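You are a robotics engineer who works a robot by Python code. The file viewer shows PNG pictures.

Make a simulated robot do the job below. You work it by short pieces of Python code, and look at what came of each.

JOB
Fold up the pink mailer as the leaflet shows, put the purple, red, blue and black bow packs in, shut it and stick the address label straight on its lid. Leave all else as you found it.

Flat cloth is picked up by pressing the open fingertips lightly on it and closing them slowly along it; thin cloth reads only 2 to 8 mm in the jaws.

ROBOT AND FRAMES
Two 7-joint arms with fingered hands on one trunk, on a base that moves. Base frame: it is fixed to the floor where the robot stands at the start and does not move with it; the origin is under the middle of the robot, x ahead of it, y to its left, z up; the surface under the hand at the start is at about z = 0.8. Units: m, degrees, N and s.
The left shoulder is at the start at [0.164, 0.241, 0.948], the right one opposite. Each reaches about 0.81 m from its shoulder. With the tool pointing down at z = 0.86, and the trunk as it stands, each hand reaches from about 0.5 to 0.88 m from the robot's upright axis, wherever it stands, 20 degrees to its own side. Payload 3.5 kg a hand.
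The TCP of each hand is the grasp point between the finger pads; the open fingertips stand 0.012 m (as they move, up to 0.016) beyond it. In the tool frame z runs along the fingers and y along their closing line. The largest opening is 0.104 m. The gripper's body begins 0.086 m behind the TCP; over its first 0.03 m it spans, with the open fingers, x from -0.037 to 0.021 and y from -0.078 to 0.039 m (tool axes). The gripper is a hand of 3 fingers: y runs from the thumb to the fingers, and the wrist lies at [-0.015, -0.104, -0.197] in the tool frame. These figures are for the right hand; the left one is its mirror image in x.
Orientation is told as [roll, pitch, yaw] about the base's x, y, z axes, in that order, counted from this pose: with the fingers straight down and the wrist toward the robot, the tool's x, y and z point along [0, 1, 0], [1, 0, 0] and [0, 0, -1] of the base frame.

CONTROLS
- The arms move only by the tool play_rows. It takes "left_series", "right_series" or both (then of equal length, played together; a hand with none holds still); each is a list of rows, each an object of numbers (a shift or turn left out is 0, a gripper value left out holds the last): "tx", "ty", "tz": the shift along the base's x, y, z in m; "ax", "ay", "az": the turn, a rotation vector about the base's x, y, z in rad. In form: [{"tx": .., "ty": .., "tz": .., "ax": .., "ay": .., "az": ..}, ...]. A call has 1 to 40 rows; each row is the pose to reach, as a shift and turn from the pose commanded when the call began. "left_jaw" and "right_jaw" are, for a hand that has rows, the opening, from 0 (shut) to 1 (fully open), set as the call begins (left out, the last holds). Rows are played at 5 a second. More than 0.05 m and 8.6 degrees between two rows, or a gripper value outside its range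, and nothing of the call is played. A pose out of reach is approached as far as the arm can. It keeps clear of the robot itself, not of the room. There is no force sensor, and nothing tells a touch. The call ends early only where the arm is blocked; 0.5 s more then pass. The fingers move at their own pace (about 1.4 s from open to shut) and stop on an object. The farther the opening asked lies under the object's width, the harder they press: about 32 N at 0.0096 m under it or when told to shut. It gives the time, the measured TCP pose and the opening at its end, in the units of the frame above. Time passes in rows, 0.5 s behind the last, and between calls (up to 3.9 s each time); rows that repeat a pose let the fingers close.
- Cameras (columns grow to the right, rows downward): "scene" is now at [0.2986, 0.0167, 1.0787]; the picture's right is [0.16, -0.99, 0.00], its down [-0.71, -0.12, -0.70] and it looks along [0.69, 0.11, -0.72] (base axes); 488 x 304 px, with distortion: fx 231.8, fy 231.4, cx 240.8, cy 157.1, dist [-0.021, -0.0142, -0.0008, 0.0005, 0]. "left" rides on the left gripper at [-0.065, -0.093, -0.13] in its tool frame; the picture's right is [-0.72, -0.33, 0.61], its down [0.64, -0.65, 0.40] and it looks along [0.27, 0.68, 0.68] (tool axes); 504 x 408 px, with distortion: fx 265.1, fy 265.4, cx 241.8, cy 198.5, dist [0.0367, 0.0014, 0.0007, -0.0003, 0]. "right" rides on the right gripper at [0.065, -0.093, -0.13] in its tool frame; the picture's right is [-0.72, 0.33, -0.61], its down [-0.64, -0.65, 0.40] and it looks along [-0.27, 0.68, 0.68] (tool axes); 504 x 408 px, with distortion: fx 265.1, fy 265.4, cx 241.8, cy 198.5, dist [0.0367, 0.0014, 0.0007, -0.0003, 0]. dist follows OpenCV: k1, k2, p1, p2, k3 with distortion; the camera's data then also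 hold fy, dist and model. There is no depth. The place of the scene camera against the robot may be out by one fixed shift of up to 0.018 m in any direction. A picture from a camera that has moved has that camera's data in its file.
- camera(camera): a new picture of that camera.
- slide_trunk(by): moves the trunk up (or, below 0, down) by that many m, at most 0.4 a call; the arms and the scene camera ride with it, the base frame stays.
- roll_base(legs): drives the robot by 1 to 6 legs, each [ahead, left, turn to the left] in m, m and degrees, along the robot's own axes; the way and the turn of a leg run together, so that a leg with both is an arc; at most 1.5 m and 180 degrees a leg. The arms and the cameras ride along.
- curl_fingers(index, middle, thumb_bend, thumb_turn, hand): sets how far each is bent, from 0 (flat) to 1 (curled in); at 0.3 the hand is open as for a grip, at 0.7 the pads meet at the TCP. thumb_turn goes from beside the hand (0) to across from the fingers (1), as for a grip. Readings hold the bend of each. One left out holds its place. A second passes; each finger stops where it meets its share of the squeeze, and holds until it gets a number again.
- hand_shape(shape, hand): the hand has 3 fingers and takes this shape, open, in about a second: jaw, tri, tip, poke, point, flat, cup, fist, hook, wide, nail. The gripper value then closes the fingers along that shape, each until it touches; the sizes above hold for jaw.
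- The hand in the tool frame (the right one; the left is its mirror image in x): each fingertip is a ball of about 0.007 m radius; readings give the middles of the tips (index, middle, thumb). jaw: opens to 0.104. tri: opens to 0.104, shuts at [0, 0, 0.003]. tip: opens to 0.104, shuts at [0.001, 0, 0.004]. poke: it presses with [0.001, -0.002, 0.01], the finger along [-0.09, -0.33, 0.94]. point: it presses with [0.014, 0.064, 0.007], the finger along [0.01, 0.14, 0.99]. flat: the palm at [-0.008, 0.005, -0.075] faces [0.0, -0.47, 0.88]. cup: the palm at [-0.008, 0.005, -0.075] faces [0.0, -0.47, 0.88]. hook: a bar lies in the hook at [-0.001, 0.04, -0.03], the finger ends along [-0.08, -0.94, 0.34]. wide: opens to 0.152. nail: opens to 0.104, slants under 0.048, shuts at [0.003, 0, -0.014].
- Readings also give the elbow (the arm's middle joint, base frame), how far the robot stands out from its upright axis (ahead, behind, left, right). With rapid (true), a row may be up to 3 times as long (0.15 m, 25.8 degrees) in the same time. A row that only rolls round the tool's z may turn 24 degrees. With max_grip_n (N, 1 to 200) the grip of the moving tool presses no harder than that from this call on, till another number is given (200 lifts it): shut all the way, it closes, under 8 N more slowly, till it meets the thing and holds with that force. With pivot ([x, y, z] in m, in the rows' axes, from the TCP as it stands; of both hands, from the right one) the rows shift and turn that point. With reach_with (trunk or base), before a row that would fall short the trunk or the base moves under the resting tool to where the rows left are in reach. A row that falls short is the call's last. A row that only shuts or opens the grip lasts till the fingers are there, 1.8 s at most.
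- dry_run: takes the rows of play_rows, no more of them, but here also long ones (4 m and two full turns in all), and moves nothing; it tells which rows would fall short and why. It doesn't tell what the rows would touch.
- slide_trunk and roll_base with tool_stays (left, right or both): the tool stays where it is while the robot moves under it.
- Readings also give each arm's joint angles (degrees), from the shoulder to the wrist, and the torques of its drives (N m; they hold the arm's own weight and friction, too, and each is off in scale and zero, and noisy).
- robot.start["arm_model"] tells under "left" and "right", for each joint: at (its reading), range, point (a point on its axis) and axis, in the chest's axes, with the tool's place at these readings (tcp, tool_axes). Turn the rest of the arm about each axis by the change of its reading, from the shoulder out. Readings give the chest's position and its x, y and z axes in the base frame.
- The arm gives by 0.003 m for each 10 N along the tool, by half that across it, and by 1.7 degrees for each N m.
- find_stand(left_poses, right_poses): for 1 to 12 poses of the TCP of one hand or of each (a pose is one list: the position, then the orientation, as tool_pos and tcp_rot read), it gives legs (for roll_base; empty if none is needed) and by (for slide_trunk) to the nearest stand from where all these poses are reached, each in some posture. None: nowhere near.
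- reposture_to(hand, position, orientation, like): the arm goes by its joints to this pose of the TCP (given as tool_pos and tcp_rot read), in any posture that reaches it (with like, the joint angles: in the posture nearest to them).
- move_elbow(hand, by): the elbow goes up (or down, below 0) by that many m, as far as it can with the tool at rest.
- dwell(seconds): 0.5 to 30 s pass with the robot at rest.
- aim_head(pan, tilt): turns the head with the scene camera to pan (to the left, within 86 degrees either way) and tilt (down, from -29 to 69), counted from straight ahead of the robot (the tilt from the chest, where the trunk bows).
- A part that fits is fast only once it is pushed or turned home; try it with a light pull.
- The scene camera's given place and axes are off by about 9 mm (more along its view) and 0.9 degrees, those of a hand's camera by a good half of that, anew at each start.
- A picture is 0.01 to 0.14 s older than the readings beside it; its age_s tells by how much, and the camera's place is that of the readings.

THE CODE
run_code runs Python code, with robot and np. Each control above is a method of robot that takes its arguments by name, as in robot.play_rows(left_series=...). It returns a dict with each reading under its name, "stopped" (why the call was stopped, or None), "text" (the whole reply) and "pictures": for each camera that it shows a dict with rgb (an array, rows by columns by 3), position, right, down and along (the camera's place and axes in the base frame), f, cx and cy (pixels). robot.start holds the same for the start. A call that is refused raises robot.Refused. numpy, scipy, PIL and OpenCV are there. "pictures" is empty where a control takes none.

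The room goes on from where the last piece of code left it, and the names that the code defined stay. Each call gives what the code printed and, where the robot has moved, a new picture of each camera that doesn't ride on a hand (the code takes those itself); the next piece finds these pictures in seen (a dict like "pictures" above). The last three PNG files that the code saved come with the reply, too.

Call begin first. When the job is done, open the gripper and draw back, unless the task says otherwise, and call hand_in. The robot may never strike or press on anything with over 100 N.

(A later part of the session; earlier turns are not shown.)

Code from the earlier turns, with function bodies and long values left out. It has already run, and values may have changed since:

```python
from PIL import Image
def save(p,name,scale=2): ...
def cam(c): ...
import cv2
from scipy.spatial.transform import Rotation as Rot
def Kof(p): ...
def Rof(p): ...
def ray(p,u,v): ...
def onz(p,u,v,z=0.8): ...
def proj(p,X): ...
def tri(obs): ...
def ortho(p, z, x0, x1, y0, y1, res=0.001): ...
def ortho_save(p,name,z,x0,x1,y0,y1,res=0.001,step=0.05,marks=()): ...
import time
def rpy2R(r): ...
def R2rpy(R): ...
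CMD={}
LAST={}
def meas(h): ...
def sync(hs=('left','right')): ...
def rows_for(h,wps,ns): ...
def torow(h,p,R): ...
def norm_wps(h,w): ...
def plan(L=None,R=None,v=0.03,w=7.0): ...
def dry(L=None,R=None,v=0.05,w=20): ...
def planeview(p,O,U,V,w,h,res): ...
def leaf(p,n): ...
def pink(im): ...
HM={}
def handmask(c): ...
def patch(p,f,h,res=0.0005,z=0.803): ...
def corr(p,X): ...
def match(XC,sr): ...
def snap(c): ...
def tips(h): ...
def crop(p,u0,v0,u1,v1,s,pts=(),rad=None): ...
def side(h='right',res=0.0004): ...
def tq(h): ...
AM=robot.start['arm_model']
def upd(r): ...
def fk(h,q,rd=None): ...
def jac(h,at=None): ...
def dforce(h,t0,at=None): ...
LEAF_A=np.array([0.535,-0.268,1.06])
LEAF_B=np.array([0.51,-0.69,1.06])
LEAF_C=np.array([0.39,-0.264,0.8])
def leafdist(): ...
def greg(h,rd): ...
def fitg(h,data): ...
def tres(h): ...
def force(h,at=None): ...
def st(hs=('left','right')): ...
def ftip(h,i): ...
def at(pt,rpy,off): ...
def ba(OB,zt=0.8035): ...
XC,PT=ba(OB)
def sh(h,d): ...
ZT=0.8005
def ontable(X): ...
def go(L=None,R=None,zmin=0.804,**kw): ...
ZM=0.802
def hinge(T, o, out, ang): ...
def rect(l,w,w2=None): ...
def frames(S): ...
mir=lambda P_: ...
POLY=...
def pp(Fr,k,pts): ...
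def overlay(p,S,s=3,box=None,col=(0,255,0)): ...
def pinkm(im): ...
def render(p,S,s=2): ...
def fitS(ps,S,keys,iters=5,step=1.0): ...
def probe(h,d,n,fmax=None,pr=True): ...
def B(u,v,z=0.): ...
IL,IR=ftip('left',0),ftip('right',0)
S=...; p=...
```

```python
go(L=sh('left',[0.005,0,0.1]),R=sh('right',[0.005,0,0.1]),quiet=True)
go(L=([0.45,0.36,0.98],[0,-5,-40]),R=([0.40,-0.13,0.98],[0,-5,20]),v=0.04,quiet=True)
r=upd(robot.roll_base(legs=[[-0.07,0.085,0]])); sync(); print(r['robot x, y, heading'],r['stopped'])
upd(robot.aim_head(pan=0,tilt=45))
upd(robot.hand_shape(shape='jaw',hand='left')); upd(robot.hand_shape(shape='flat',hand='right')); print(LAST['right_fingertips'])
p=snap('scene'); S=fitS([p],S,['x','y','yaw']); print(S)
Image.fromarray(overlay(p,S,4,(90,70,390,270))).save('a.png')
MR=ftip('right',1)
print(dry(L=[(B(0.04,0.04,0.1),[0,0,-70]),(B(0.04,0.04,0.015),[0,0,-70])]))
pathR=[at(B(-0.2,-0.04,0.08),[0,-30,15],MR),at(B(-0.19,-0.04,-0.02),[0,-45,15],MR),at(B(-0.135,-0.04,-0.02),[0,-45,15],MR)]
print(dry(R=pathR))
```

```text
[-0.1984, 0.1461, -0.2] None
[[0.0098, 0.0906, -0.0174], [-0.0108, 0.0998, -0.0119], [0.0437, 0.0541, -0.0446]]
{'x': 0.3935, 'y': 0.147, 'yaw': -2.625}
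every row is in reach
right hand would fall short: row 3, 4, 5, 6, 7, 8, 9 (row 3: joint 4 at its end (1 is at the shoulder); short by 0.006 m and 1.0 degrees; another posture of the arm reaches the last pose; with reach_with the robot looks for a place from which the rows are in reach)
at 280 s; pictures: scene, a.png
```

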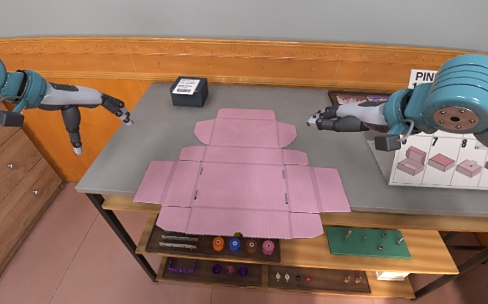

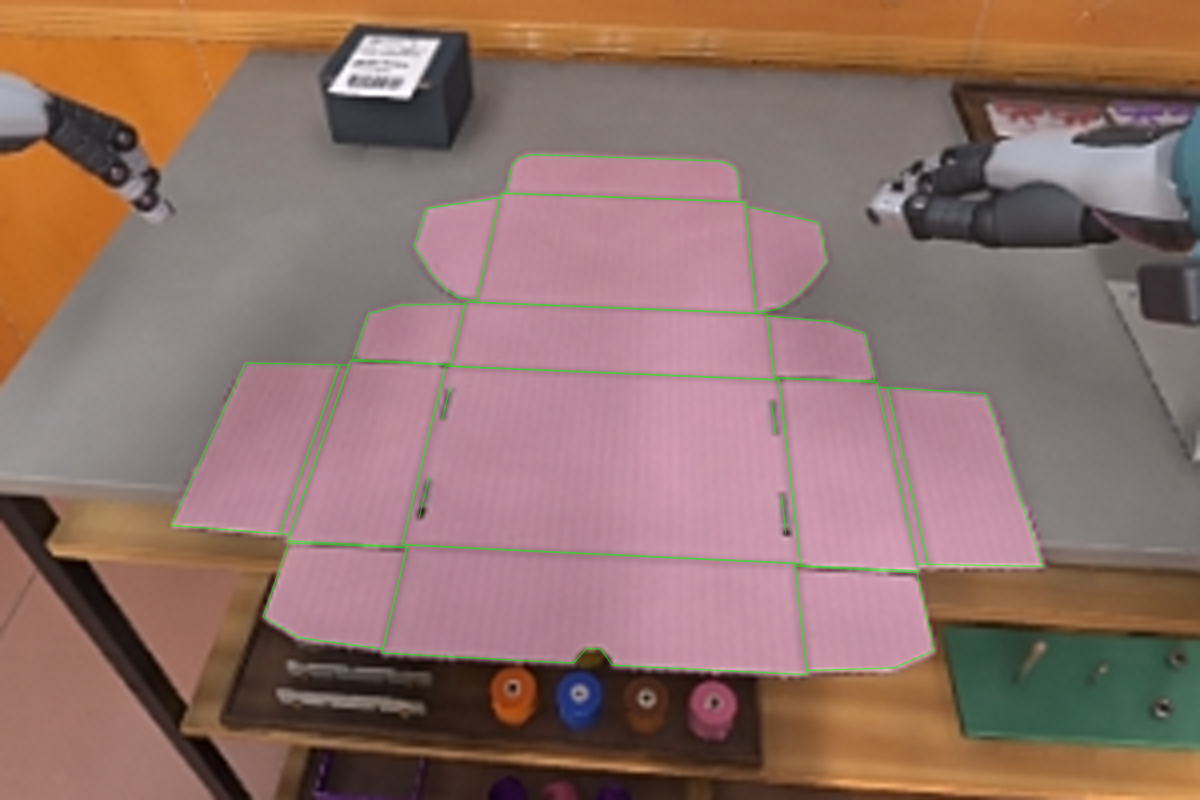

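```python
for yaw in (0,15,30,45,60):
  for pit in(-35,-45):
    pathR=[at(B(-0.16,-0.04,0.06),[0,-15,yaw],MR),at(B(-0.18,-0.04,0.0),[0,-30,yaw],MR),at(B(-0.175,-0.04,-0.02),[0,pit,yaw],MR),at(B(-0.135,-0.04,-0.02),[0,pit,yaw],MR),at(B(-0.12,-0.04,0.04),[0,-20,yaw],MR),at(B(-0.05,-0.04,0.05),[0,0,yaw],MR)]
    print(yaw,pit,dry(R=pathR)[:170])
```

```text
0 -35 right hand would fall short: row 5, 6, 7, 8, 9, 10, 11, 12 (row 5: the arm would meet the robot's body; short by 0.009 m and 1.0 degrees; another posture of the arm reach
0 -45 right hand would fall short: row 5, 6, 7, 8, 9, 10, 11, 12 (row 5: the arm would meet the robot's body; short by 0.009 m and 1.0 degrees; another posture of the arm reach
15 -35 right hand would fall short: row 6, 7, 8, 9 (row 6: the arm would meet the robot's body; short by 0.025 m and 1.0 degrees; another posture of the arm reaches the last pos
15 -45 right hand would fall short: row 6, 7, 8, 9 (row 6: the arm would meet the robot's body; short by 0.025 m and 1.0 degrees; another posture of the arm reaches the last pos
30 -35 right hand would fall short: row 5 (row 5: joint 4 at its end (1 is at the shoulder); short by 0.011 m and 1.0 degrees; another posture of the arm reaches the last pose; 
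30 -45 right hand would fall short: row 5 (row 5: joint 4 at its end (1 is at the shoulder); short by 0.011 m and 1.0 degrees; another posture of the arm reaches the last pose; 
45 -35 every row is in reach
45 -45 every row is in reach
60 -35 every row is in reach
60 -45 every row is in reach
at 280 s; pictures: scene
```

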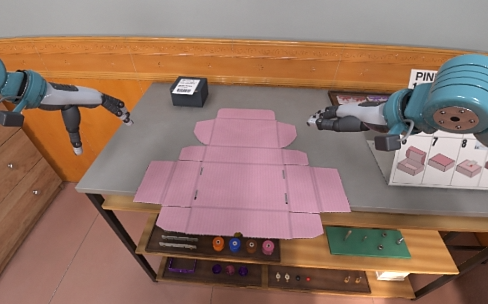

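```python
go(L=[(B(0.04,0.04,0.1),[0,0,-70]),(B(0.04,0.04,0.017),[0,0,-70])],lj=0.8)
probe('left',[0,0,-0.002],8,6,pr=False)
yaw=45
go(R=[at(B(-0.16,-0.04,0.07),[0,-15,yaw],MR),at(B(-0.185,-0.05,0.03),[0,-30,yaw],MR),at(B(-0.185,-0.05,-0.022),[0,-45,yaw],MR),at(B(-0.135,-0.03,-0.022),[0,-45,yaw],MR)])
print(tips('right'))
save(snap('right'),'a.png',2)
```

```text
left [0.4341, 0.1846, 0.8199] [0.1, 0.1, -70.0] err [-1.2 -0.5  0.9] F [-0.6  0.2  0.9] gap 0.0847 q [ 80  11 -77  45  96 -55 -47] 
l [0.4353 0.1851 0.811 ] [ 0.7 -0.   2.5] F [-0.9  0.4  7.1] idx [0.4467 0.1366 0.8094] th [0.4186 0.2321 0.8103]
right [0.2068, 0.0852, 0.7045] [0.1, -45.3, 44.9] err [ 1.1 -1.7  3.5] F [0.3 0.4 0.6] gap 0.0 q [ -7  17 -21  96 -64  23  68] leaf 0.37
[[0.2343 0.1282 0.7856]
 [0.2575 0.1203 0.7935]
 [0.1832 0.1176 0.7777]]
at 289 s; pictures: scene, a.png
```

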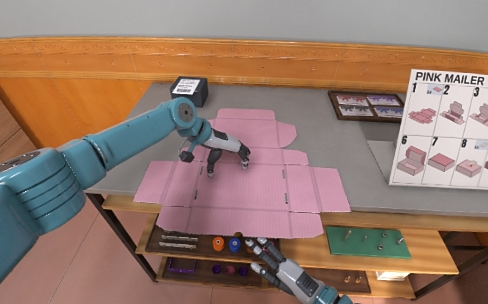

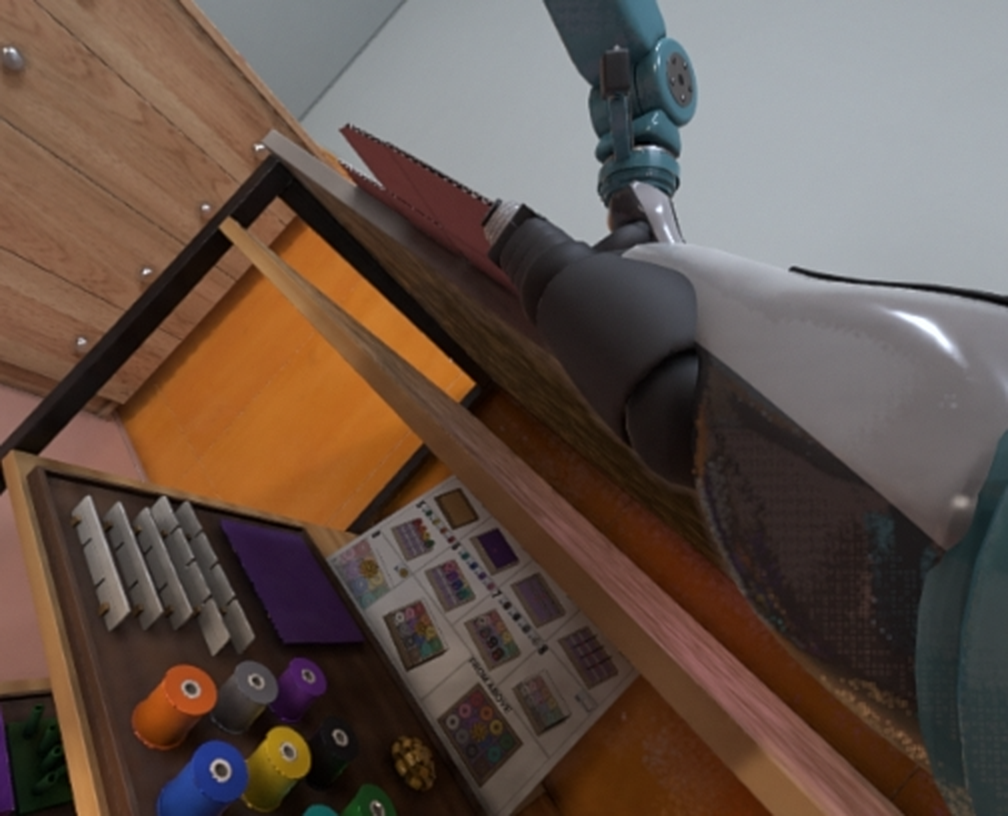

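```python
def onp(k,pt,**ang):
    S2=dict(S); S2.update(ang); return pp(frames(S2),k,[pt])[0]
MR=ftip('right',1)
def fw(a,pit,yaw=45,r=0.056,v=-0.03): return at(onp('F',(r,-v,-0.009),F=a),[0,pit,yaw],MR)
for a,pit in [(15,-42),(30,-38),(45,-32),(60,-25),(75,-20),(90,-15)]:
    go(R=fw(a,pit),v=0.008,w=4,quiet=True); print(a,np.round(force('right'),1),np.round(force('left'),1),tips('right')[1]-onp('F',(0.056,0.03,-0.009),F=a))
S['F']=90
p1=snap('scene')
go(R=[fw(70,-15),fw(50,-20),fw(30,-25)],v=0.008)
p=snap('scene'); S=fitS([p],S,['F','x','y','yaw']); print(S)
Image.fromarray(np.hstack([overlay(p1,dict(S,F=90),3,(120,90,370,290)),overlay(p,S,3,(120,90,370,290))])).save('a.png')
```

```text
15 [-0.7 -1.4 -0.6] [-0.6  0.2  9.2] [ 0.0009 -0.0009 -0.0002]
30 [-3.9 -3.6 -0.6] [-0.7  0.8 11.7] [-0.0014  0.0009 -0.0052]
45 [-6.7 -5.9 -0.8] [-1.1  2.  15. ] [-0.0007 -0.0019  0.0003]
60 [-6.9 -4.9 -1.4] [ 0.1  0.5 17.5] [-0.002  -0.0004 -0.0029]
75 [-6.5 -4.9 -2.1] [ 2.1  0.1 16.6] [-0.0038 -0.0021  0.0007]
90 [-6.  -4.  -1.5] [ 2.6  1.  12.5] [-0.0035  0.0013  0.0014]
right [0.1896, 0.0677, 0.7616] [0.0, -25.4, 45.1] err [-0.4 -1.1  1.8] F [-3.9 -4.9  4.6] gap 0.0 q [ 43  54 -86 123 -23 -31  72] leaf 0.37
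{'x': 0.378, 'y': 0.143, 'yaw': 3.375, 'F': 82.0}
at 299 s; pictures: scene, a.png
```

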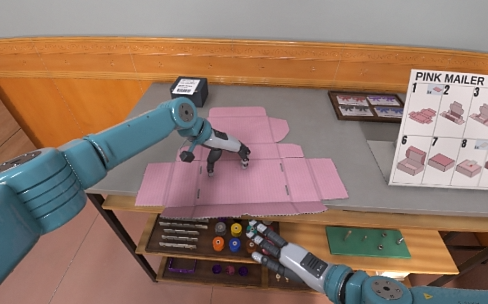

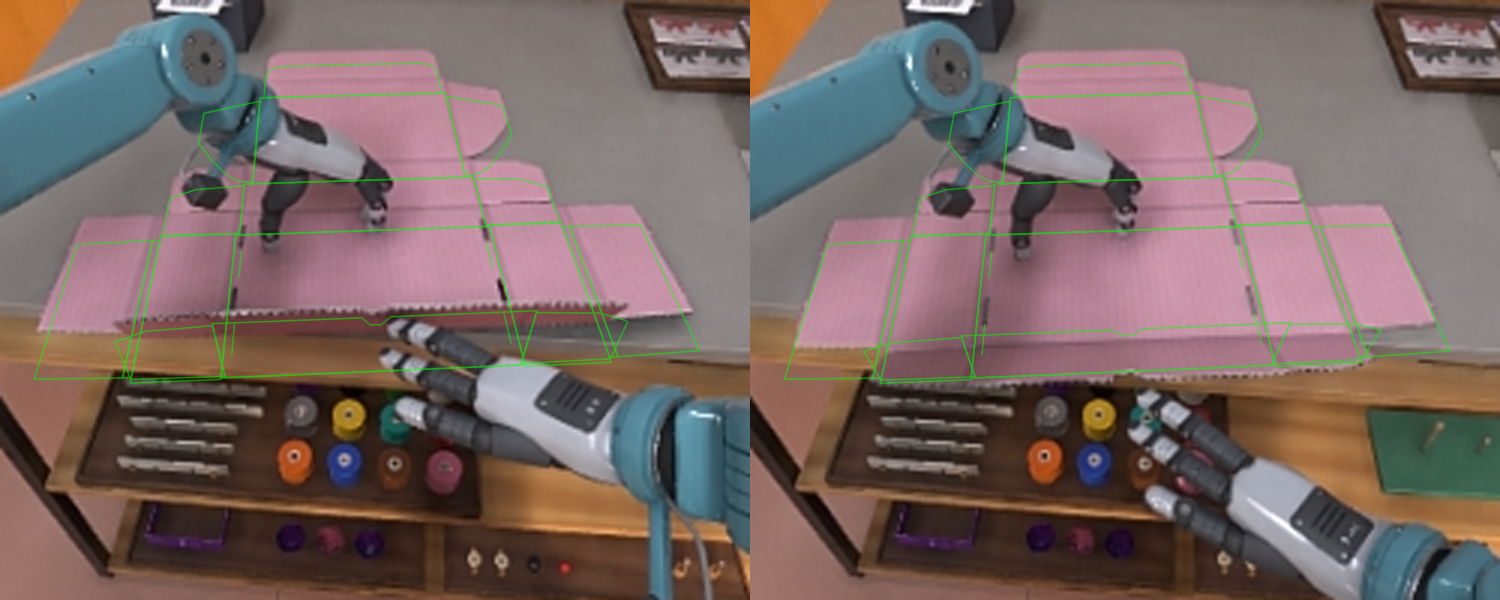

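```python
from scipy.optimize import minimize
def robotmask(p,rd=None):
    rd=rd or LAST; H,W=p['rgb'].shape[:2]; m=np.zeros((H,W),np.uint8)
    for h in('left','right'):
        t,R,pts,_,_=fk(h,rd[h+'_joint angles'],rd); t=np.array(rd[h+'_tool_pos']); sx=1 if h=='right' else -1
        T=lambda a:t+R@np.array([a[0]*sx,a[1],a[2]]); ft=[t+R@np.array(f) for f in rd[h+'_fingertips']]
        caps=[(pts[2],pts[3],.06),(pts[3],pts[5],.055),(pts[5],T([-.005,-.06,-.14]),.045),(T([-.005,-.06,-.14]),T([-.003,.025,-.085]),.032),(T([.005,.03,-.075]),ft[0],.02),(T([-.012,.03,-.075]),ft[1],.02),(T([0,-.025,-.095]),ft[2],.022)]
        if p['cam']!=h: caps.append((T([0,-.06,-.14]),T([.068,-.097,-.135]),.025))
        for a,b,r in caps:
            for X in np.linspace(a,b,12):
                Xc=(X-p['position'])@Rof(p)
                if Xc[2]>0.03 and np.hypot(*Xc[:2])/Xc[2]<1.6:
                    uv=proj(p,X)[0]; cv2.circle(m,(int(uv[0]),int(uv[1])),int(p['f']*r/Xc[2]*1.1)+1,255,-1)
    return m
def snap(c):
    p=cam(c); p['cam']=c; p=corr(p,XC); p['rm']=robotmask(p); return p
def pinkm(im):
    im=cv2.GaussianBlur(im,(0,0),0.5).astype('f4'); s=im.sum(2)+1; rg=(im[...,0]-im[...,1])/s; bg=(im[...,2]-im[...,1])/s
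    return np.clip((rg-0.025)/0.04,0,1)*np.clip((bg+0.02)/0.015,0,1)
def fitS(ps,S,keys,step=1.0,n=2):
    S=dict(S); Ms=[pinkm(p['rgb']) for p in ps]; Ws=[]
    for p,M in zip(ps,Ms):
        w=np.ones(M.shape,'f4'); w[(p['rm']>0)&(M<0.7)]=0
        if p['cam']!='scene': w[(HM[p['cam']]>0)&(M<0.5)]=0
        Ws.append(w)
    sc=np.array([(0.006 if k in('x','y','z') else 2. if k in('yaw','roll','pitch') else 8.) for k in keys])*step
    x0=np.array([S.get(k,0.) for k in keys])
    def res(x,sg):
        S2=dict(S); S2.update(zip(keys,x0+x*sc))
        return np.concatenate([cv2.GaussianBlur((render(p,S2)-M)*w,(0,0),sg)[::max(1,int(sg)),::max(1,int(sg))].ravel() for p,M,w in zip(ps,Ms,Ws)])
    x=np.zeros(len(keys))
    for sg,h,its in ((4,0.5,6),(2,0.3,5),(1,0.2,5)):
        lam=0.05; r=res(x,sg)
        for it in range(its):
            J=np.array([(res(x+h*e,sg)-res(x-h*e,sg))/(2*h) for e in np.eye(len(x))]).T; A=J.T@J; g=J.T@r
            for tr in range(4):
                dx=-np.linalg.solve(A+lam*np.diag(np.diag(A))+0.05*np.eye(len(x)),g); dx=np.clip(dx,-2,2); r2=res(x+dx,sg)
                if r2@r2<r@r: x=x+dx;r=r2;lam/=3;break
                lam*=6
            else: break
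            if abs(dx).max()<0.02: break
    S.update(zip(keys,x0+x*sc))
    return {k:round(float(v),4 if k in 'xyz' else 1) for k,v in S.items()}
p=snap('scene'); t=time.time(); S=fitS([p],dict(x=0.41,y=0.147,yaw=2,F=45),['x','y','yaw','F']); print(S,time.time()-t)
m=(pinkm(p['rgb'])*255).astype('u1'); q=dict(p); q['rgb']=np.dstack([m,m,p['rm']])
Image.fromarray(np.hstack([overlay(q,S,3,(120,90,370,290)),overlay(p,S,3,(120,90,370,290))])).save('a.png')
```

```text
{'x': 0.4112, 'y': 0.1441, 'yaw': 3.0, 'F': 29.7} 0.5140001773834229
at 299 s; pictures: a.png
```

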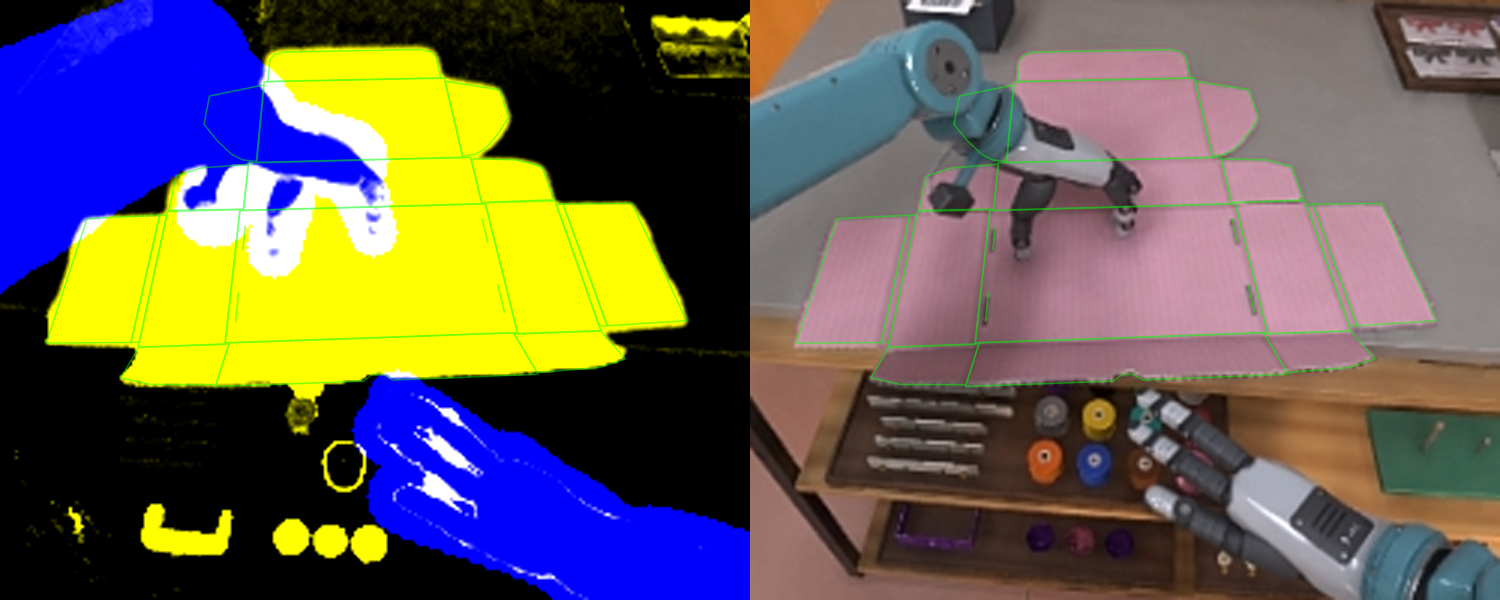

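```python
def hold(h,u,v,rpy,F=12,jaw=None,up=0.03):
    k=h[0].upper(); kw={} if jaw is None else {h[0]+'j':jaw}
    pz=B(u,v,0.019)
    go(**{k:[(np.array([*CMD[h][0][:2],max(CMD[h][0][2],pz[2]+up)]),None),(pz+[0,0,up],rpy),(pz,rpy)]},quiet=True,**kw)
    probe(h,[0,0,-0.0025],10,F,pr=False)
hold('left',0.003,0.0,[0,0,-85],13)
def show(keys=None,s=3,box=(120,70,370,270),name='a.png',cams=('scene',),step=1.0,save_=True):
    global S
    ps=[snap(c) for c in cams]
    if keys: S=fitS(ps,S,keys,step)
    print(S); im=np.hstack([overlay(ps[0],None,s,box),overlay(ps[0],S,s,box)])
    if save_: Image.fromarray(im).save(name)
    return im
show(['x','y','yaw','F'],save_=False)
MR=ftip('right',1)
def fw(a,pit,yaw=45,r=0.058,v=-0.02): return at(onp('F',(r,-v,-0.009),F=a),[0,pit,yaw],MR)
go(R=fw(22,-30),v=0.01,quiet=True)
for a,pit in [(45,-28),(65,-22),(80,-18),(95,-15),(110,-10),(125,-5)]:
    go(R=fw(a,pit),v=0.008,w=4,quiet=True); print(a,np.round(force('right'),1),np.round(force('left'),1),tips('right')[1]-onp('F',(0.058,0.02,-0.009),F=a))
S['F']=120
a=show(['x','y','yaw','F'],save_=False)
go(R=[fw(100,-10),fw(80,-15),fw(60,-20),fw(45,-20)],v=0.008)
S['F']=85
b=show(['x','y','yaw','F'],save_=False)
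Image.fromarray(np.vstack([a,b])).save('a.png')
```

```text
l [0.4142 0.1443 0.806 ] [ 0.1 -0.6  7.9] F [-3.4  2.5 19.1] idx [0.4124 0.0948 0.8108] th [0.4097 0.194  0.8102]
{'x': 0.4119, 'y': 0.144, 'yaw': 3.1, 'F': 29.3}
45 [-4.1 -3.9  0.5] [-2.6  3.  18. ] [-0.0016  0.0006 -0.0042]
65 [-5.  -2.1 -0.8] [-0.5  1.3 17.2] [-0.0039  0.0024 -0.0007]
80 [-4.1 -1.1 -0.9] [ 1.8 -0.2 16.5] [-0.0029 -0.0007  0.0085]
95 [-4.6 -3.3  2.7] [ 2.4 -0.6 16.8] [-0.0005  0.0012  0.0071]
110 [-0.8  1.3  2.4] [ 2.9 -1.2 16.6] [-0.0021  0.0023  0.0038]
125 [-2.7 -0.   1.3] [ 2.6 -1.7 16.3] [-0.0035  0.001   0.0032]
{'x': 0.4118, 'y': 0.1444, 'yaw': 3.1, 'F': 118.4}
right [0.2117, 0.0594, 0.7832] [-0.4, -20.1, 45.2] err [-1.2 -0.4  1.7] F [-1.9 -2.6  3.4] gap 0.0 q [ 58  54 -94 125  -6 -35  67] leaf 0.35
{'x': 0.4102, 'y': 0.1443, 'yaw': 2.5, 'F': 79.7}
at 316 s; pictures: scene, a.png
```

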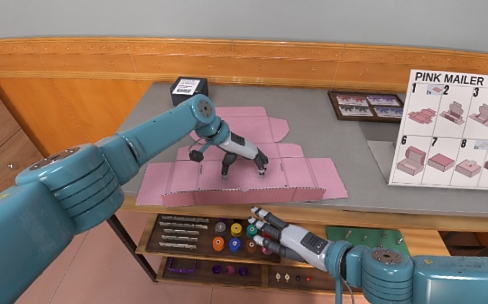

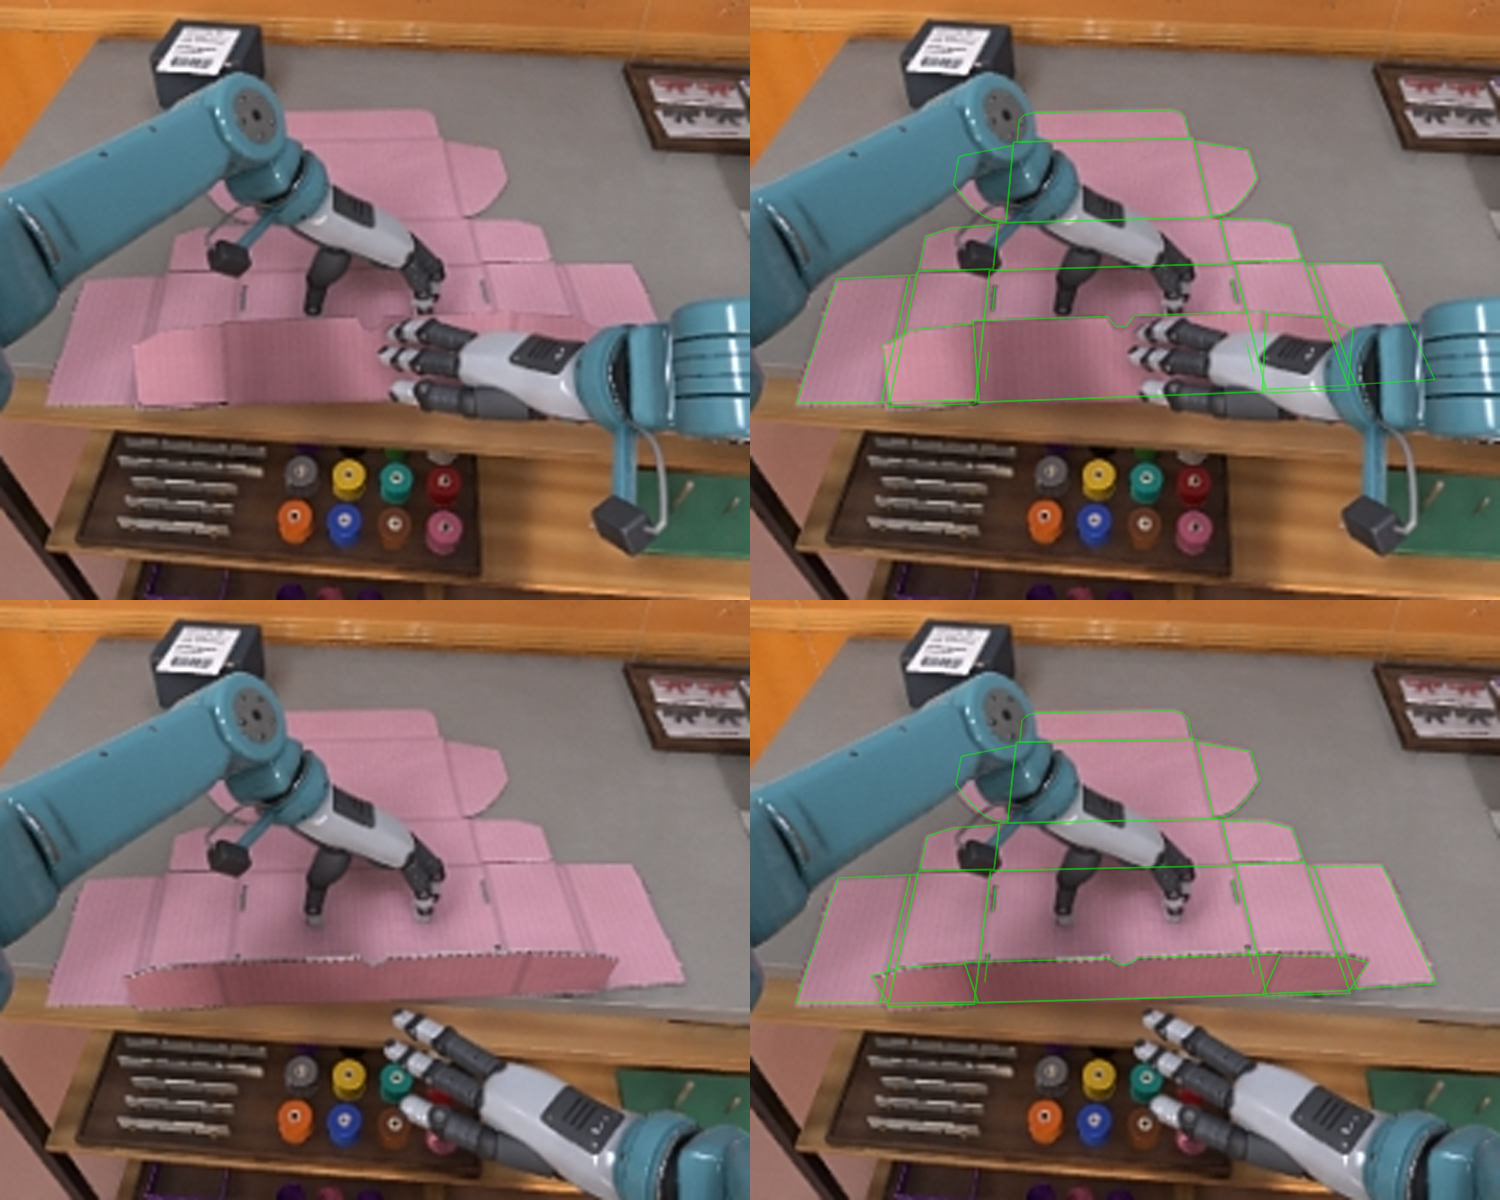

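```python
S.update(FL=-5,FR=-5)
show(['x','y','yaw','F','FL','FR'],save_=False)
upd(robot.dwell(seconds=20))
show(['x','y','yaw','F','FL','FR'],save_=False)
S.update(x=0.4118,y=0.1443,yaw=3.1)
go(R=[fw(70,-20),fw(95,-15),fw(115,-10),fw(133,-3)],v=0.008,w=4)
S['F']=126
a=show(['F','FL','FR'],save_=False)
go(R=[fw(110,-10),fw(80,-15),fw(50,-20)],v=0.008)
S['F']=88
b=show(['x','y','yaw','F','FL','FR'],save_=False)
Image.fromarray(np.vstack([a,b])).save('a.png')
save(snap('left'),'b.png',2)
```

```text
{'x': 0.4106, 'y': 0.1444, 'yaw': 2.6, 'F': 82.2, 'FL': -4.3, 'FR': -5.5}
{'x': 0.4105, 'y': 0.1442, 'yaw': 2.7, 'F': 81.3, 'FL': -3.4, 'FR': -5.9}
right [0.2825, 0.0563, 0.8284] [-0.3, -3.6, 45.4] err [-2.1  0.7  3.5] F [-3.5 -0.1  2.6] gap 0.0 q [  92   43 -109  114   43  -38   48] leaf 0.33
{'x': 0.4118, 'y': 0.1443, 'yaw': 3.1, 'F': 126.0, 'FL': -3.4, 'FR': -5.9}
right [0.2166, 0.0591, 0.7873] [-0.2, -20.0, 45.2] err [ 0.5 -0.8  1.8] F [-3.4 -4.2  4. ] gap 0.0 q [ 62  54 -97 125  -6 -35  69] leaf 0.35
{'x': 0.4102, 'y': 0.1442, 'yaw': 2.5, 'F': 90.4, 'FL': -4.5, 'FR': -5.5}
at 343 s; pictures: scene, a.png, b.png
```

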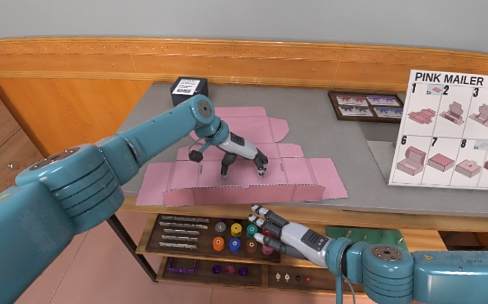

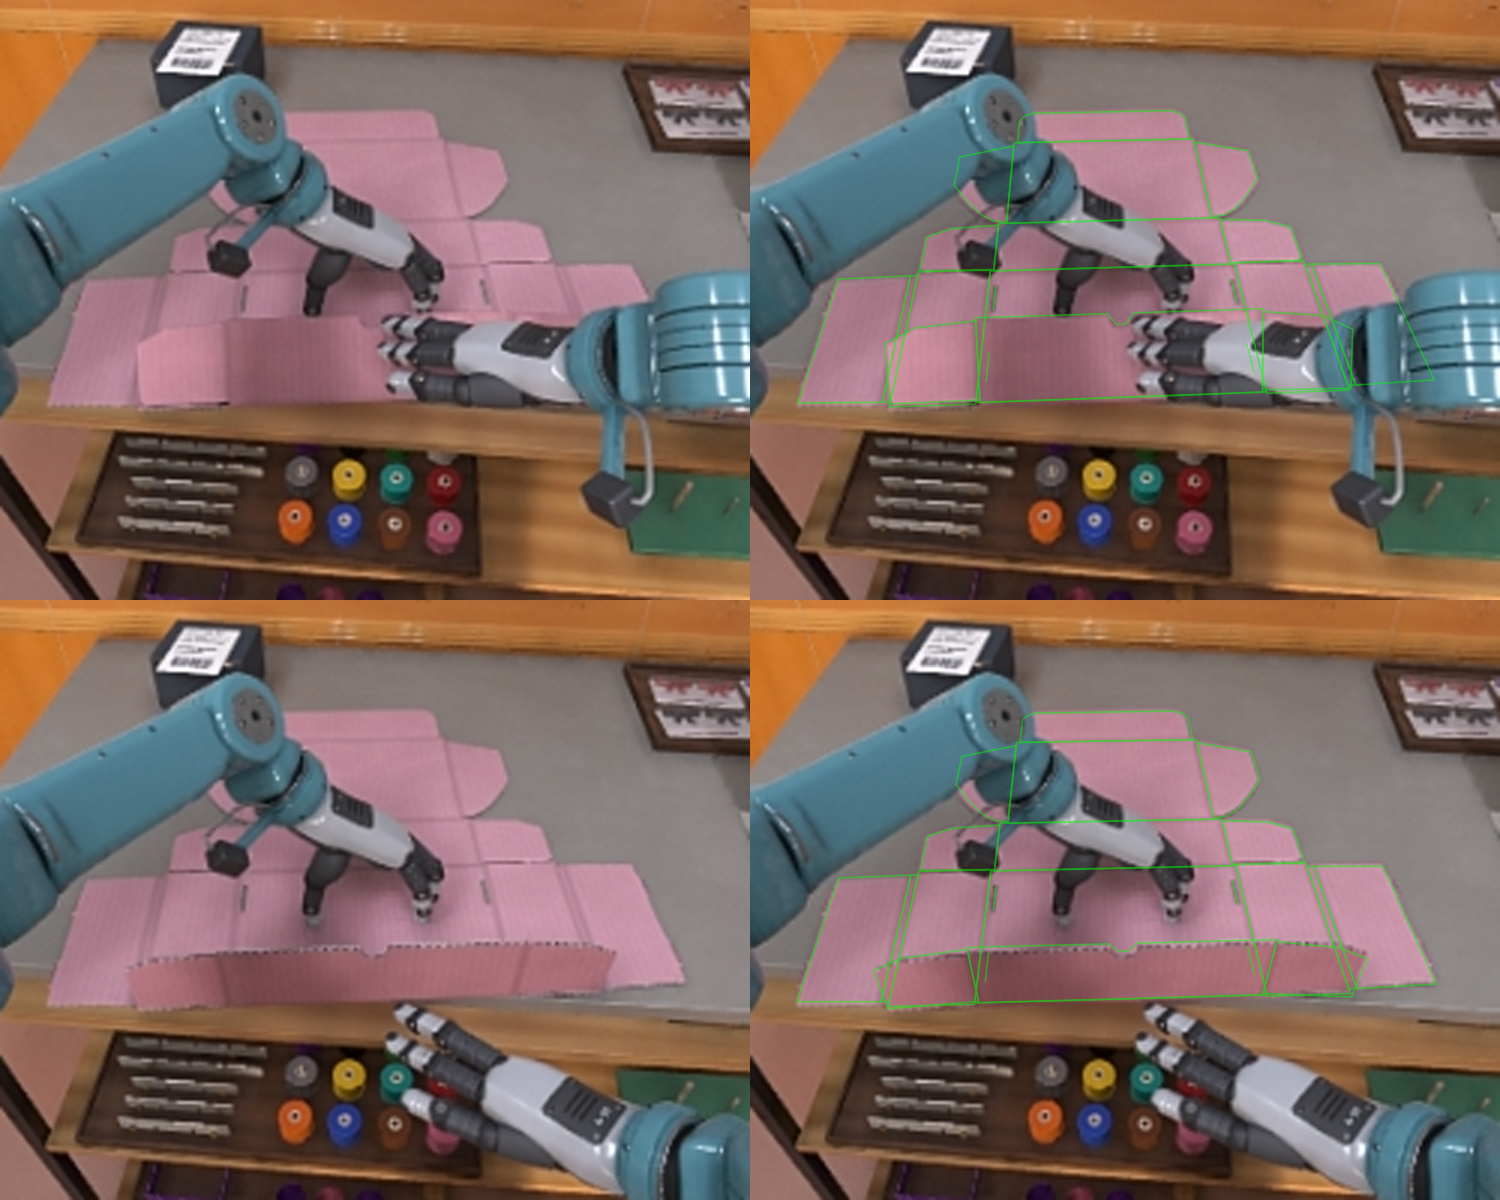

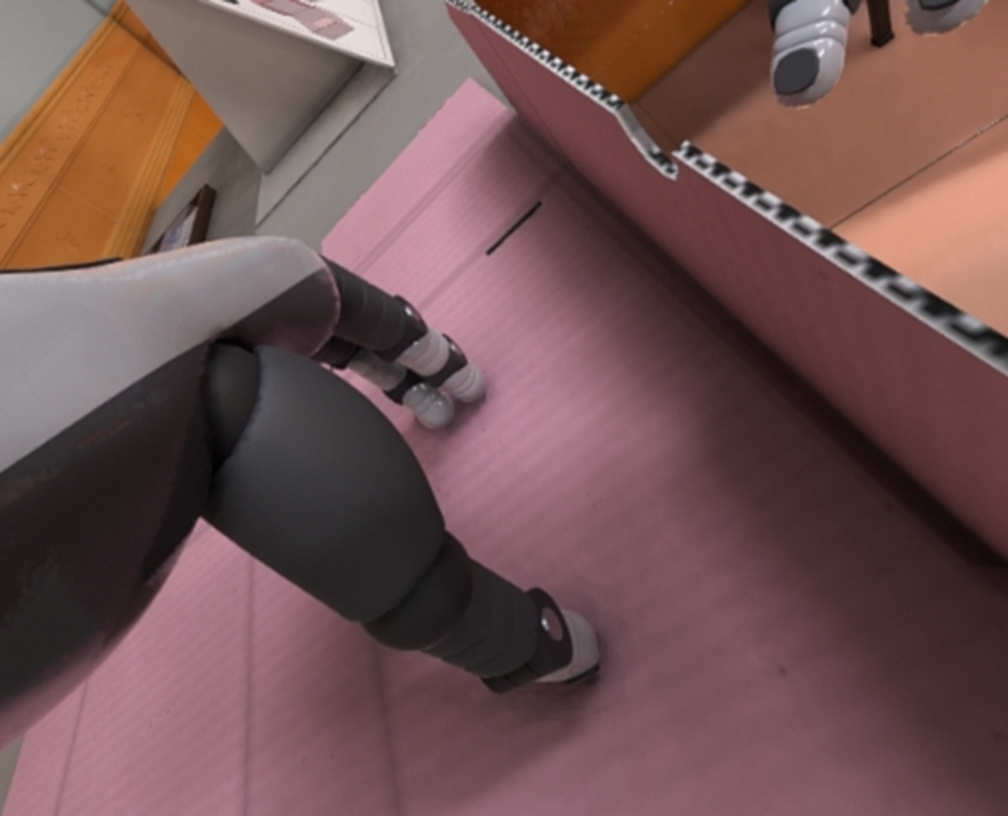

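```python
def ik(h,p,R,q0,rd=None,it=40):
    q=np.array(q0,float); rg=np.array(AM[h]['range'])
    for _ in range(it):
        t,Rt,pts,axs,_=fk(h,q,rd); e=np.r_[p-t,0.25*Rot.from_matrix(R@Rt.T).as_rotvec()]
        if np.linalg.norm(e)<5e-4: break
        J=np.c_[np.cross(axs,t-pts),0.25*axs].T
        W=np.array([0.5,0.5,0.7,1,1.5,1.5,1.5]); g=J.T@e
        W=np.where(((q<=rg[:,0]+.01)&(g<0))|((q>=rg[:,1]-.01)&(g>0)),0,W)
        dq=W*(J.T@np.linalg.solve((J*W)@J.T+1e-4*np.eye(6),e)); dq*=min(1,0.3/(abs(dq).max()+1e-9))
        q=np.clip(q+np.degrees(dq),rg[:,0],rg[:,1])
    return q,np.linalg.norm(e)
def knee(a,b,l1,l2,n):
    d=np.linalg.norm(b-a); e=(b-a)/d; d2=min(d,l1+l2-1e-4); x=(l1*l1-l2*l2+d2*d2)/(2*d2); y=np.sqrt(max(l1*l1-x*x,0)); n=n-e*(n@e); return a+e*x*d/d2+n/np.linalg.norm(n)*y
def handsph(h,ft):
    sx=1 if h=='right' else -1; ft=np.array(ft)*[sx,1,1]; C=[]
    A=np.array
    for nm,m,t in(('idx',A([.011,.034,-.074]),ft[0]),('mid',A([-.012,.038,-.080]),ft[1])):
        k=knee(m,t,0.047,0.038,A([0,1,0.25])); C+=[(nm,m,k,.0095,.0085),(nm+'tip',k,t,.0085,.0072)]
    b=A([.01,-.026,-.093]); t=ft[2]; n=A([0.3,-1,0.3]) if t[0]<0.03 else A([1,-.3,0.])
    k=knee(b,t,0.05,0.052,n); C+=[('th',b,k,.016,.012),('thtip',k,t,.011,.008)]
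    C+=[('palm',A([.009,.024,-.081]),A([.009,-.04,-.123]),.014,.018),('palm',A([-.013,.027,-.084]),A([-.013,-.04,-.123]),.014,.018),('flange',A([-.003,-.058,-.143]),A([-.003,-.08,-.168]),.034,.03),
        ('cam',A([.02,-.065,-.14]),A([.06,-.095,-.137]),.01,.01),('cam',A([.072,-.1,-.138]),A([.073,-.1,-.138]),.025,.025),('wrist',A([-.015,-.104,-.197]),A([-.015,-.105,-.198]),.048,.048)]
    out=[];nms=[]
    for nm,a,b,r1,r2 in C:
        n=max(1,int(np.linalg.norm(b-a)/0.008)+1)
        for s in np.linspace(0,1,n): out.append([*((a+(b-a)*s)*[sx,1,1]),r1+(r2-r1)*s]); nms.append(nm)
    return np.array(out),nms
def spheres(h,pose,ft=None,q=None,arm=True,rd=None):
    ft=LAST[h+'_fingertips'] if ft is None else ft
    X,n=handsph(h,ft); X=X.copy(); X[:,:3]=X[:,:3]@pose[1].T+pose[0]; err=0
    if arm:
        q,err=ik(h,pose[0],pose[1],LAST[h+'_joint angles'] if q is None else q,rd); pts=fk(h,q,rd)[2]
        Y=[[*y,.042] for y in np.linspace(pts[5],pts[3],10)[1:]]+[[*y,.055] for y in np.linspace(pts[3],pts[2],5)]
        X=np.vstack([X,Y]); n=n+['fore']*9+['upper']*5
    return X,np.array(n),q,err
def dpoly(X,T,poly):
    Y=(X[:,:3]-T[:3,3])@T[:3,:3]; P_=np.array(poly,float); a=P_[None];b=np.roll(P_,-1,0)[None]; y=Y[:,None,:2]
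    t=np.clip(((y-a)*(b-a)).sum(2)/((b-a)**2).sum(2),0,1); d=np.linalg.norm(y-a-t[...,None]*(b-a),axis=2).min(1)
    cr=((a[...,1]>y[...,1])!=(b[...,1]>y[...,1]))&(y[...,0]<(b-a)[...,0]*(y[...,1]-a[...,1])/((b-a)[...,1]+1e-12)+a[...,0])
    d[cr.sum(1)%2==1]=0
    return np.hypot(d,Y[:,2])-X[:,3]-0.0015
def envd(X):
    e=0.331+0.065*X[:,1]-X[:,0]; out={'table':np.hypot(np.maximum(e,0),np.maximum(np.maximum(X[:,2]-ZT,0.70-X[:,2]),0))-X[:,3]}
    T=np.eye(4); a=LEAF_B-LEAF_A; b=LEAF_C-LEAF_A; la=np.linalg.norm(a); a=a/la; b=b-a*(a@b); lb=np.linalg.norm(b); b=b/lb; T[:3,:3]=np.array([a,b,np.cross(a,b)]).T; T[:3,3]=LEAF_A
    out['leaflet']=dpoly(X,T,[(0,0),(la,0),(la,lb),(0,lb)])
    out['disp']=np.linalg.norm(np.maximum(abs(X[:,:3]-[0.82,0.365,0.84])-[0.075,0.07,0.05],0),axis=1)-X[:,3]
    out['wall']=0.965+0.065*X[:,1]-0.015-X[:,0]-X[:,3]
    return out
def clear(X,n,S,thr=0.008,skip=()):
    Fr=frames(S); D={k:dpoly(X,Fr[k],POLY[k]) for k in POLY}; D.update(envd(X)); out={}
    for k,d in D.items():
        for nm in set(n[d<thr]):
            if (nm,k) not in skip and nm not in skip and k not in skip: out[nm+'/'+k]=round(float(d[n==nm].min()*1000))
    return out
def clear2(X,n,Y,m):
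    d=np.linalg.norm(X[:,None,:3]-Y[None,:,:3],axis=2)-X[:,None,3]-Y[None,:,3]; i,j=np.unravel_index(d.argmin(),d.shape); return (round(float(d.min()*1000)),str(n[i]),str(m[j]))
def viz(S,Xs,az=0,el=30,size=480,span=0.62,ctr=None):
    a,e=np.radians(az),np.radians(el); f=np.array([np.cos(a)*np.cos(e),np.sin(a)*np.cos(e),-np.sin(e)]); r=np.array([np.sin(a),-np.cos(a),0]); d=np.cross(f,r)
    c=np.array([S['x'],S['y'],0.9]) if ctr is None else np.array(ctr); k=size/span
    im=np.full((size,size,3),235,np.uint8); zb=np.full((size,size),9.); vv,uu=np.mgrid[:size,:size]; U=(uu-size/2)/k;V=(vv-size/2)/k
    Fr=frames(S)
    for nm in POLY:
        Y=(pp(Fr,nm,POLY[nm])-c)@np.array([r,d,f]).T; nn=Fr[nm][:3,2]@np.array([r,d,f]).T
        uv=np.round(Y[:,:2]*k+size/2).astype('i4'); m=np.zeros((size,size),np.uint8); cv2.fillPoly(m,[uv],1); cv2.polylines(m,[uv],True,2,1)
        Z=np.clip(Y[0,2]-(nn[0]*(U-Y[0,0])+nn[1]*(V-Y[0,1]))/(nn[2]+1e-6),Y[:,2].min(),Y[:,2].max())-0.001*(m==2); ok=(m>0)&(Z<zb); zb[ok]=Z[ok]
        im[ok]=(240,170,200) if nn[2]<0 else (200,110,130); im[ok&(m==2)]=(90,0,40)
    for X,col in zip(Xs,[(60,140,220),(60,180,90)]):
        Y=(X[:,:3]-c)@np.array([r,d,f]).T
        for y,rad in zip(Y,X[:,3]):
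            u0,u1,v0,v1=[int(np.clip(t*k+size/2+o,0,size)) for t,o in((y[0]-rad,0),(y[0]+rad,2),(y[1]-rad,0),(y[1]+rad,2))]
            sl=np.s_[v0:v1,u0:u1]; hh=rad**2-(U[sl]-y[0])**2-(V[sl]-y[1])**2; Z=y[2]-np.sqrt(np.maximum(hh,0)); ok=(hh>0)&(Z<zb[sl]); zb[sl][ok]=Z[ok]
            im[sl][ok]=(np.array(col)*(0.4+0.6*np.sqrt(hh[ok])/rad)[:,None]).astype('u1')
    return im
def viz3(S,Xs,name=None):
    im=np.hstack([viz(S,Xs,0,45),viz(S,Xs,90,0),viz(S,Xs,0,89.9)])
    if name: Image.fromarray(im).save(name)
    return im
XL,nL,_,_=spheres('left',meas('left')); XR,nR,_,_=spheres('right',meas('right'))
print(clear(XL,nL,S),clear(XR,nR,S),clear2(XL,nL,XR,nR))
viz3(S,[XL,XR],'a.png')
p=snap('scene'); im=overlay(p,None,3)
for X in np.vstack([XL,XR]):
    d=(X[:3]-p['position'])@p['along']
    if d>0.1: uv=proj(p,X[:3])[0]; cv2.circle(im,(int(uv[0]*3+1),int(uv[1]*3+1)),int(3*p['f']*X[3]/d),(0,255,0),1)
Image.fromarray(im).save('b.png')
```

```text
{'midtip/base': 0, 'idxtip/base': 0, 'thtip/base': -1, 'midtip/table': 3, 'idxtip/table': 3, 'thtip/table': 2} {} (108, 'idx', 'midtip')
at 343 s; pictures: a.png, b.png
```

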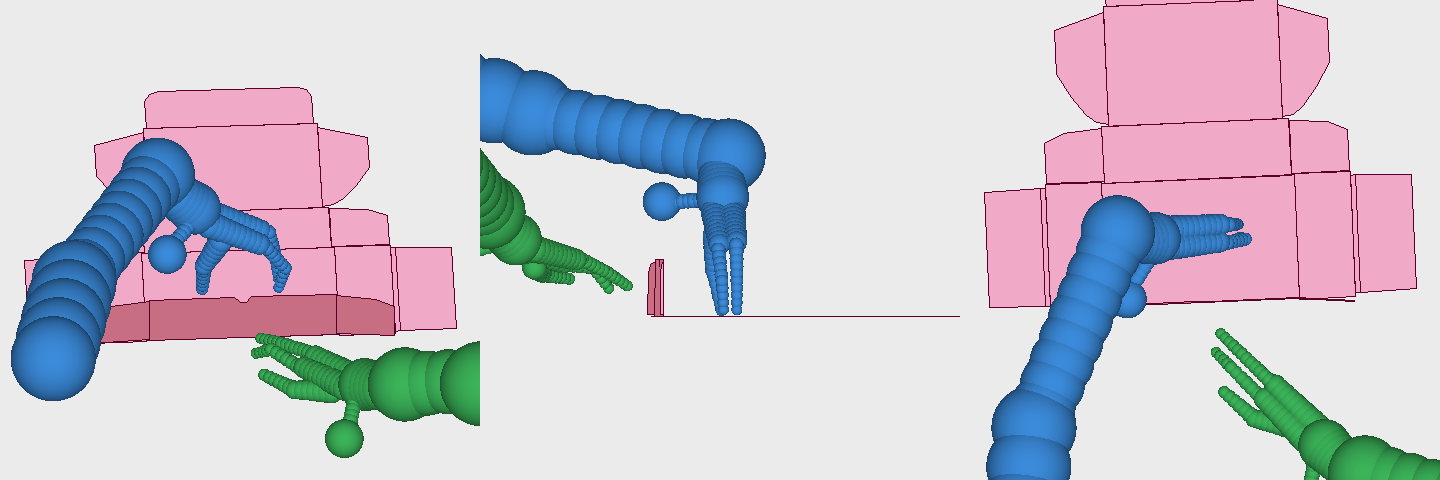

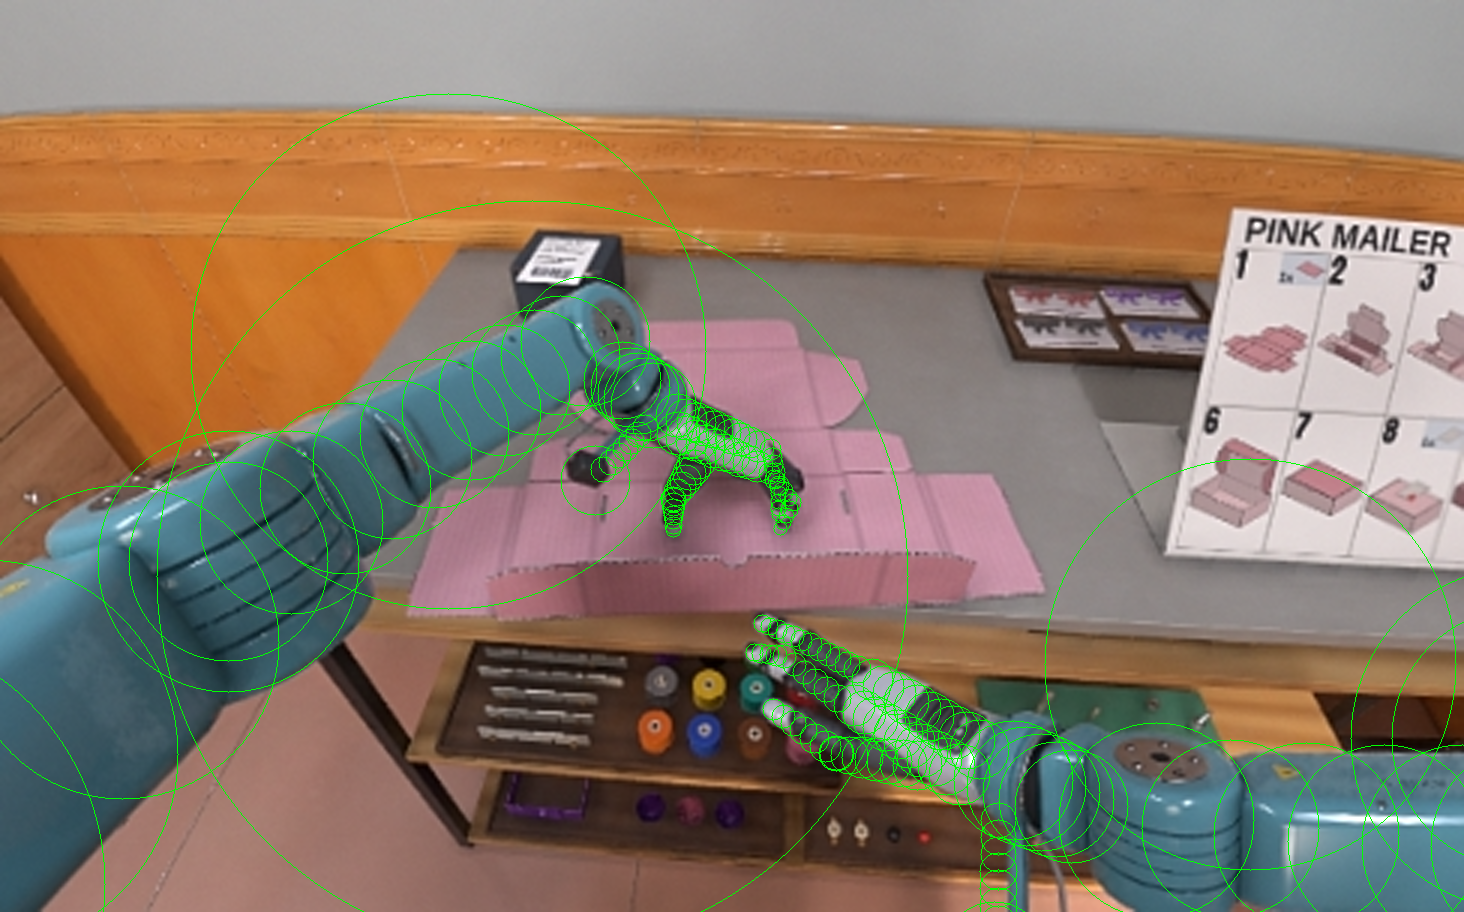

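```python
_hs=handsph
def handsph(h,ft):
    X,n=_hs(h,ft); sx=1 if h=='right' else -1
    i=[k for k,m in enumerate(n) if m=='cam'][-1]; X[i]=[0.075*sx,-.101,-.146,0.024]; return X,n
def jawft(g,h='right'):
    y=0.007+0.052*g; sx=1 if h=='right' else -1
    return np.array([[.006*sx,y,.004],[-.011*sx,y,.004],[0,-y,.002]])
FLAT=np.array([[0.0108,0.0928,-0.0215],[-0.0114,0.0979,-0.011],[0.0416,0.055,-0.0457]])
def ftm(ft,h): return np.array(ft)*[1 if h=='right' else -1,1,1]
def Y(rpy): return [rpy[0],rpy[1],rpy[2]+S['yaw']]
def score(h,pose,ft,Ss,skip=(),q=None):
    X,n,q,err=spheres(h,pose,ft,q); out={}
    for S_ in Ss:
        for k,v in clear(X,n,S_,0.03,skip).items(): out[k]=min(v,out.get(k,99))
    return out,err,q,X,n
Ss=[dict(S,B=b,lid=l) for b,l in((100,0),(130,5))]
res_=[]
for u in(-0.03,-0.015,0):
  for roll in(-20,-30,-40):
    for yaw in(70,90):
      for v in(-0.02,-0.05):
        pose=at(B(u,v,0.009),Y([roll,0,yaw]),[0.004,0,0.004])
        o,err,q,X,n=score('right',pose,jawft(0.8),Ss,skip=('table','base'))
        res_.append((min(o.values(),default=30),u,v,roll,yaw,round(err,4),dict(sorted(o.items(),key=lambda x:x[1])[:3])))
for r in sorted(res_,key=lambda x:-x[0])[:8]: print(r)
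```

```text
(-4, 0, -0.05, -40, 90, np.float64(0.0001), {'th/F': -4, 'palm/F': -3, 'flange/lid': 1})
(-9, 0, -0.02, -40, 70, np.float64(0.0), {'wrist/T': -9, 'th/F': -8, 'palm/F': 0})
(-9, 0, -0.05, -40, 70, np.float64(0.0), {'wrist/T': -9, 'th/F': -8, 'palm/F': -1})
(-12, -0.03, -0.05, -30, 90, np.float64(0.0004), {'th/F': -12, 'palm/F': -9, 'idx/F': -7})
(-13, -0.03, -0.02, -40, 70, np.float64(0.0004), {'palm/F': -13, 'thtip/F': -10, 'th/F': -9})
(-13, -0.03, -0.05, -40, 70, np.float64(0.0003), {'palm/F': -13, 'thtip/F': -10, 'th/F': -9})
(-14, -0.03, -0.02, -40, 90, np.float64(0.0002), {'th/F': -14, 'idx/F': -10, 'palm/F': -5})
(-14, -0.03, -0.05, -40, 90, np.float64(0.0003), {'th/F': -14, 'idx/F': -10, 'palm/F': -6})
at 343 s; pictures: none, as the robot has not moved
```

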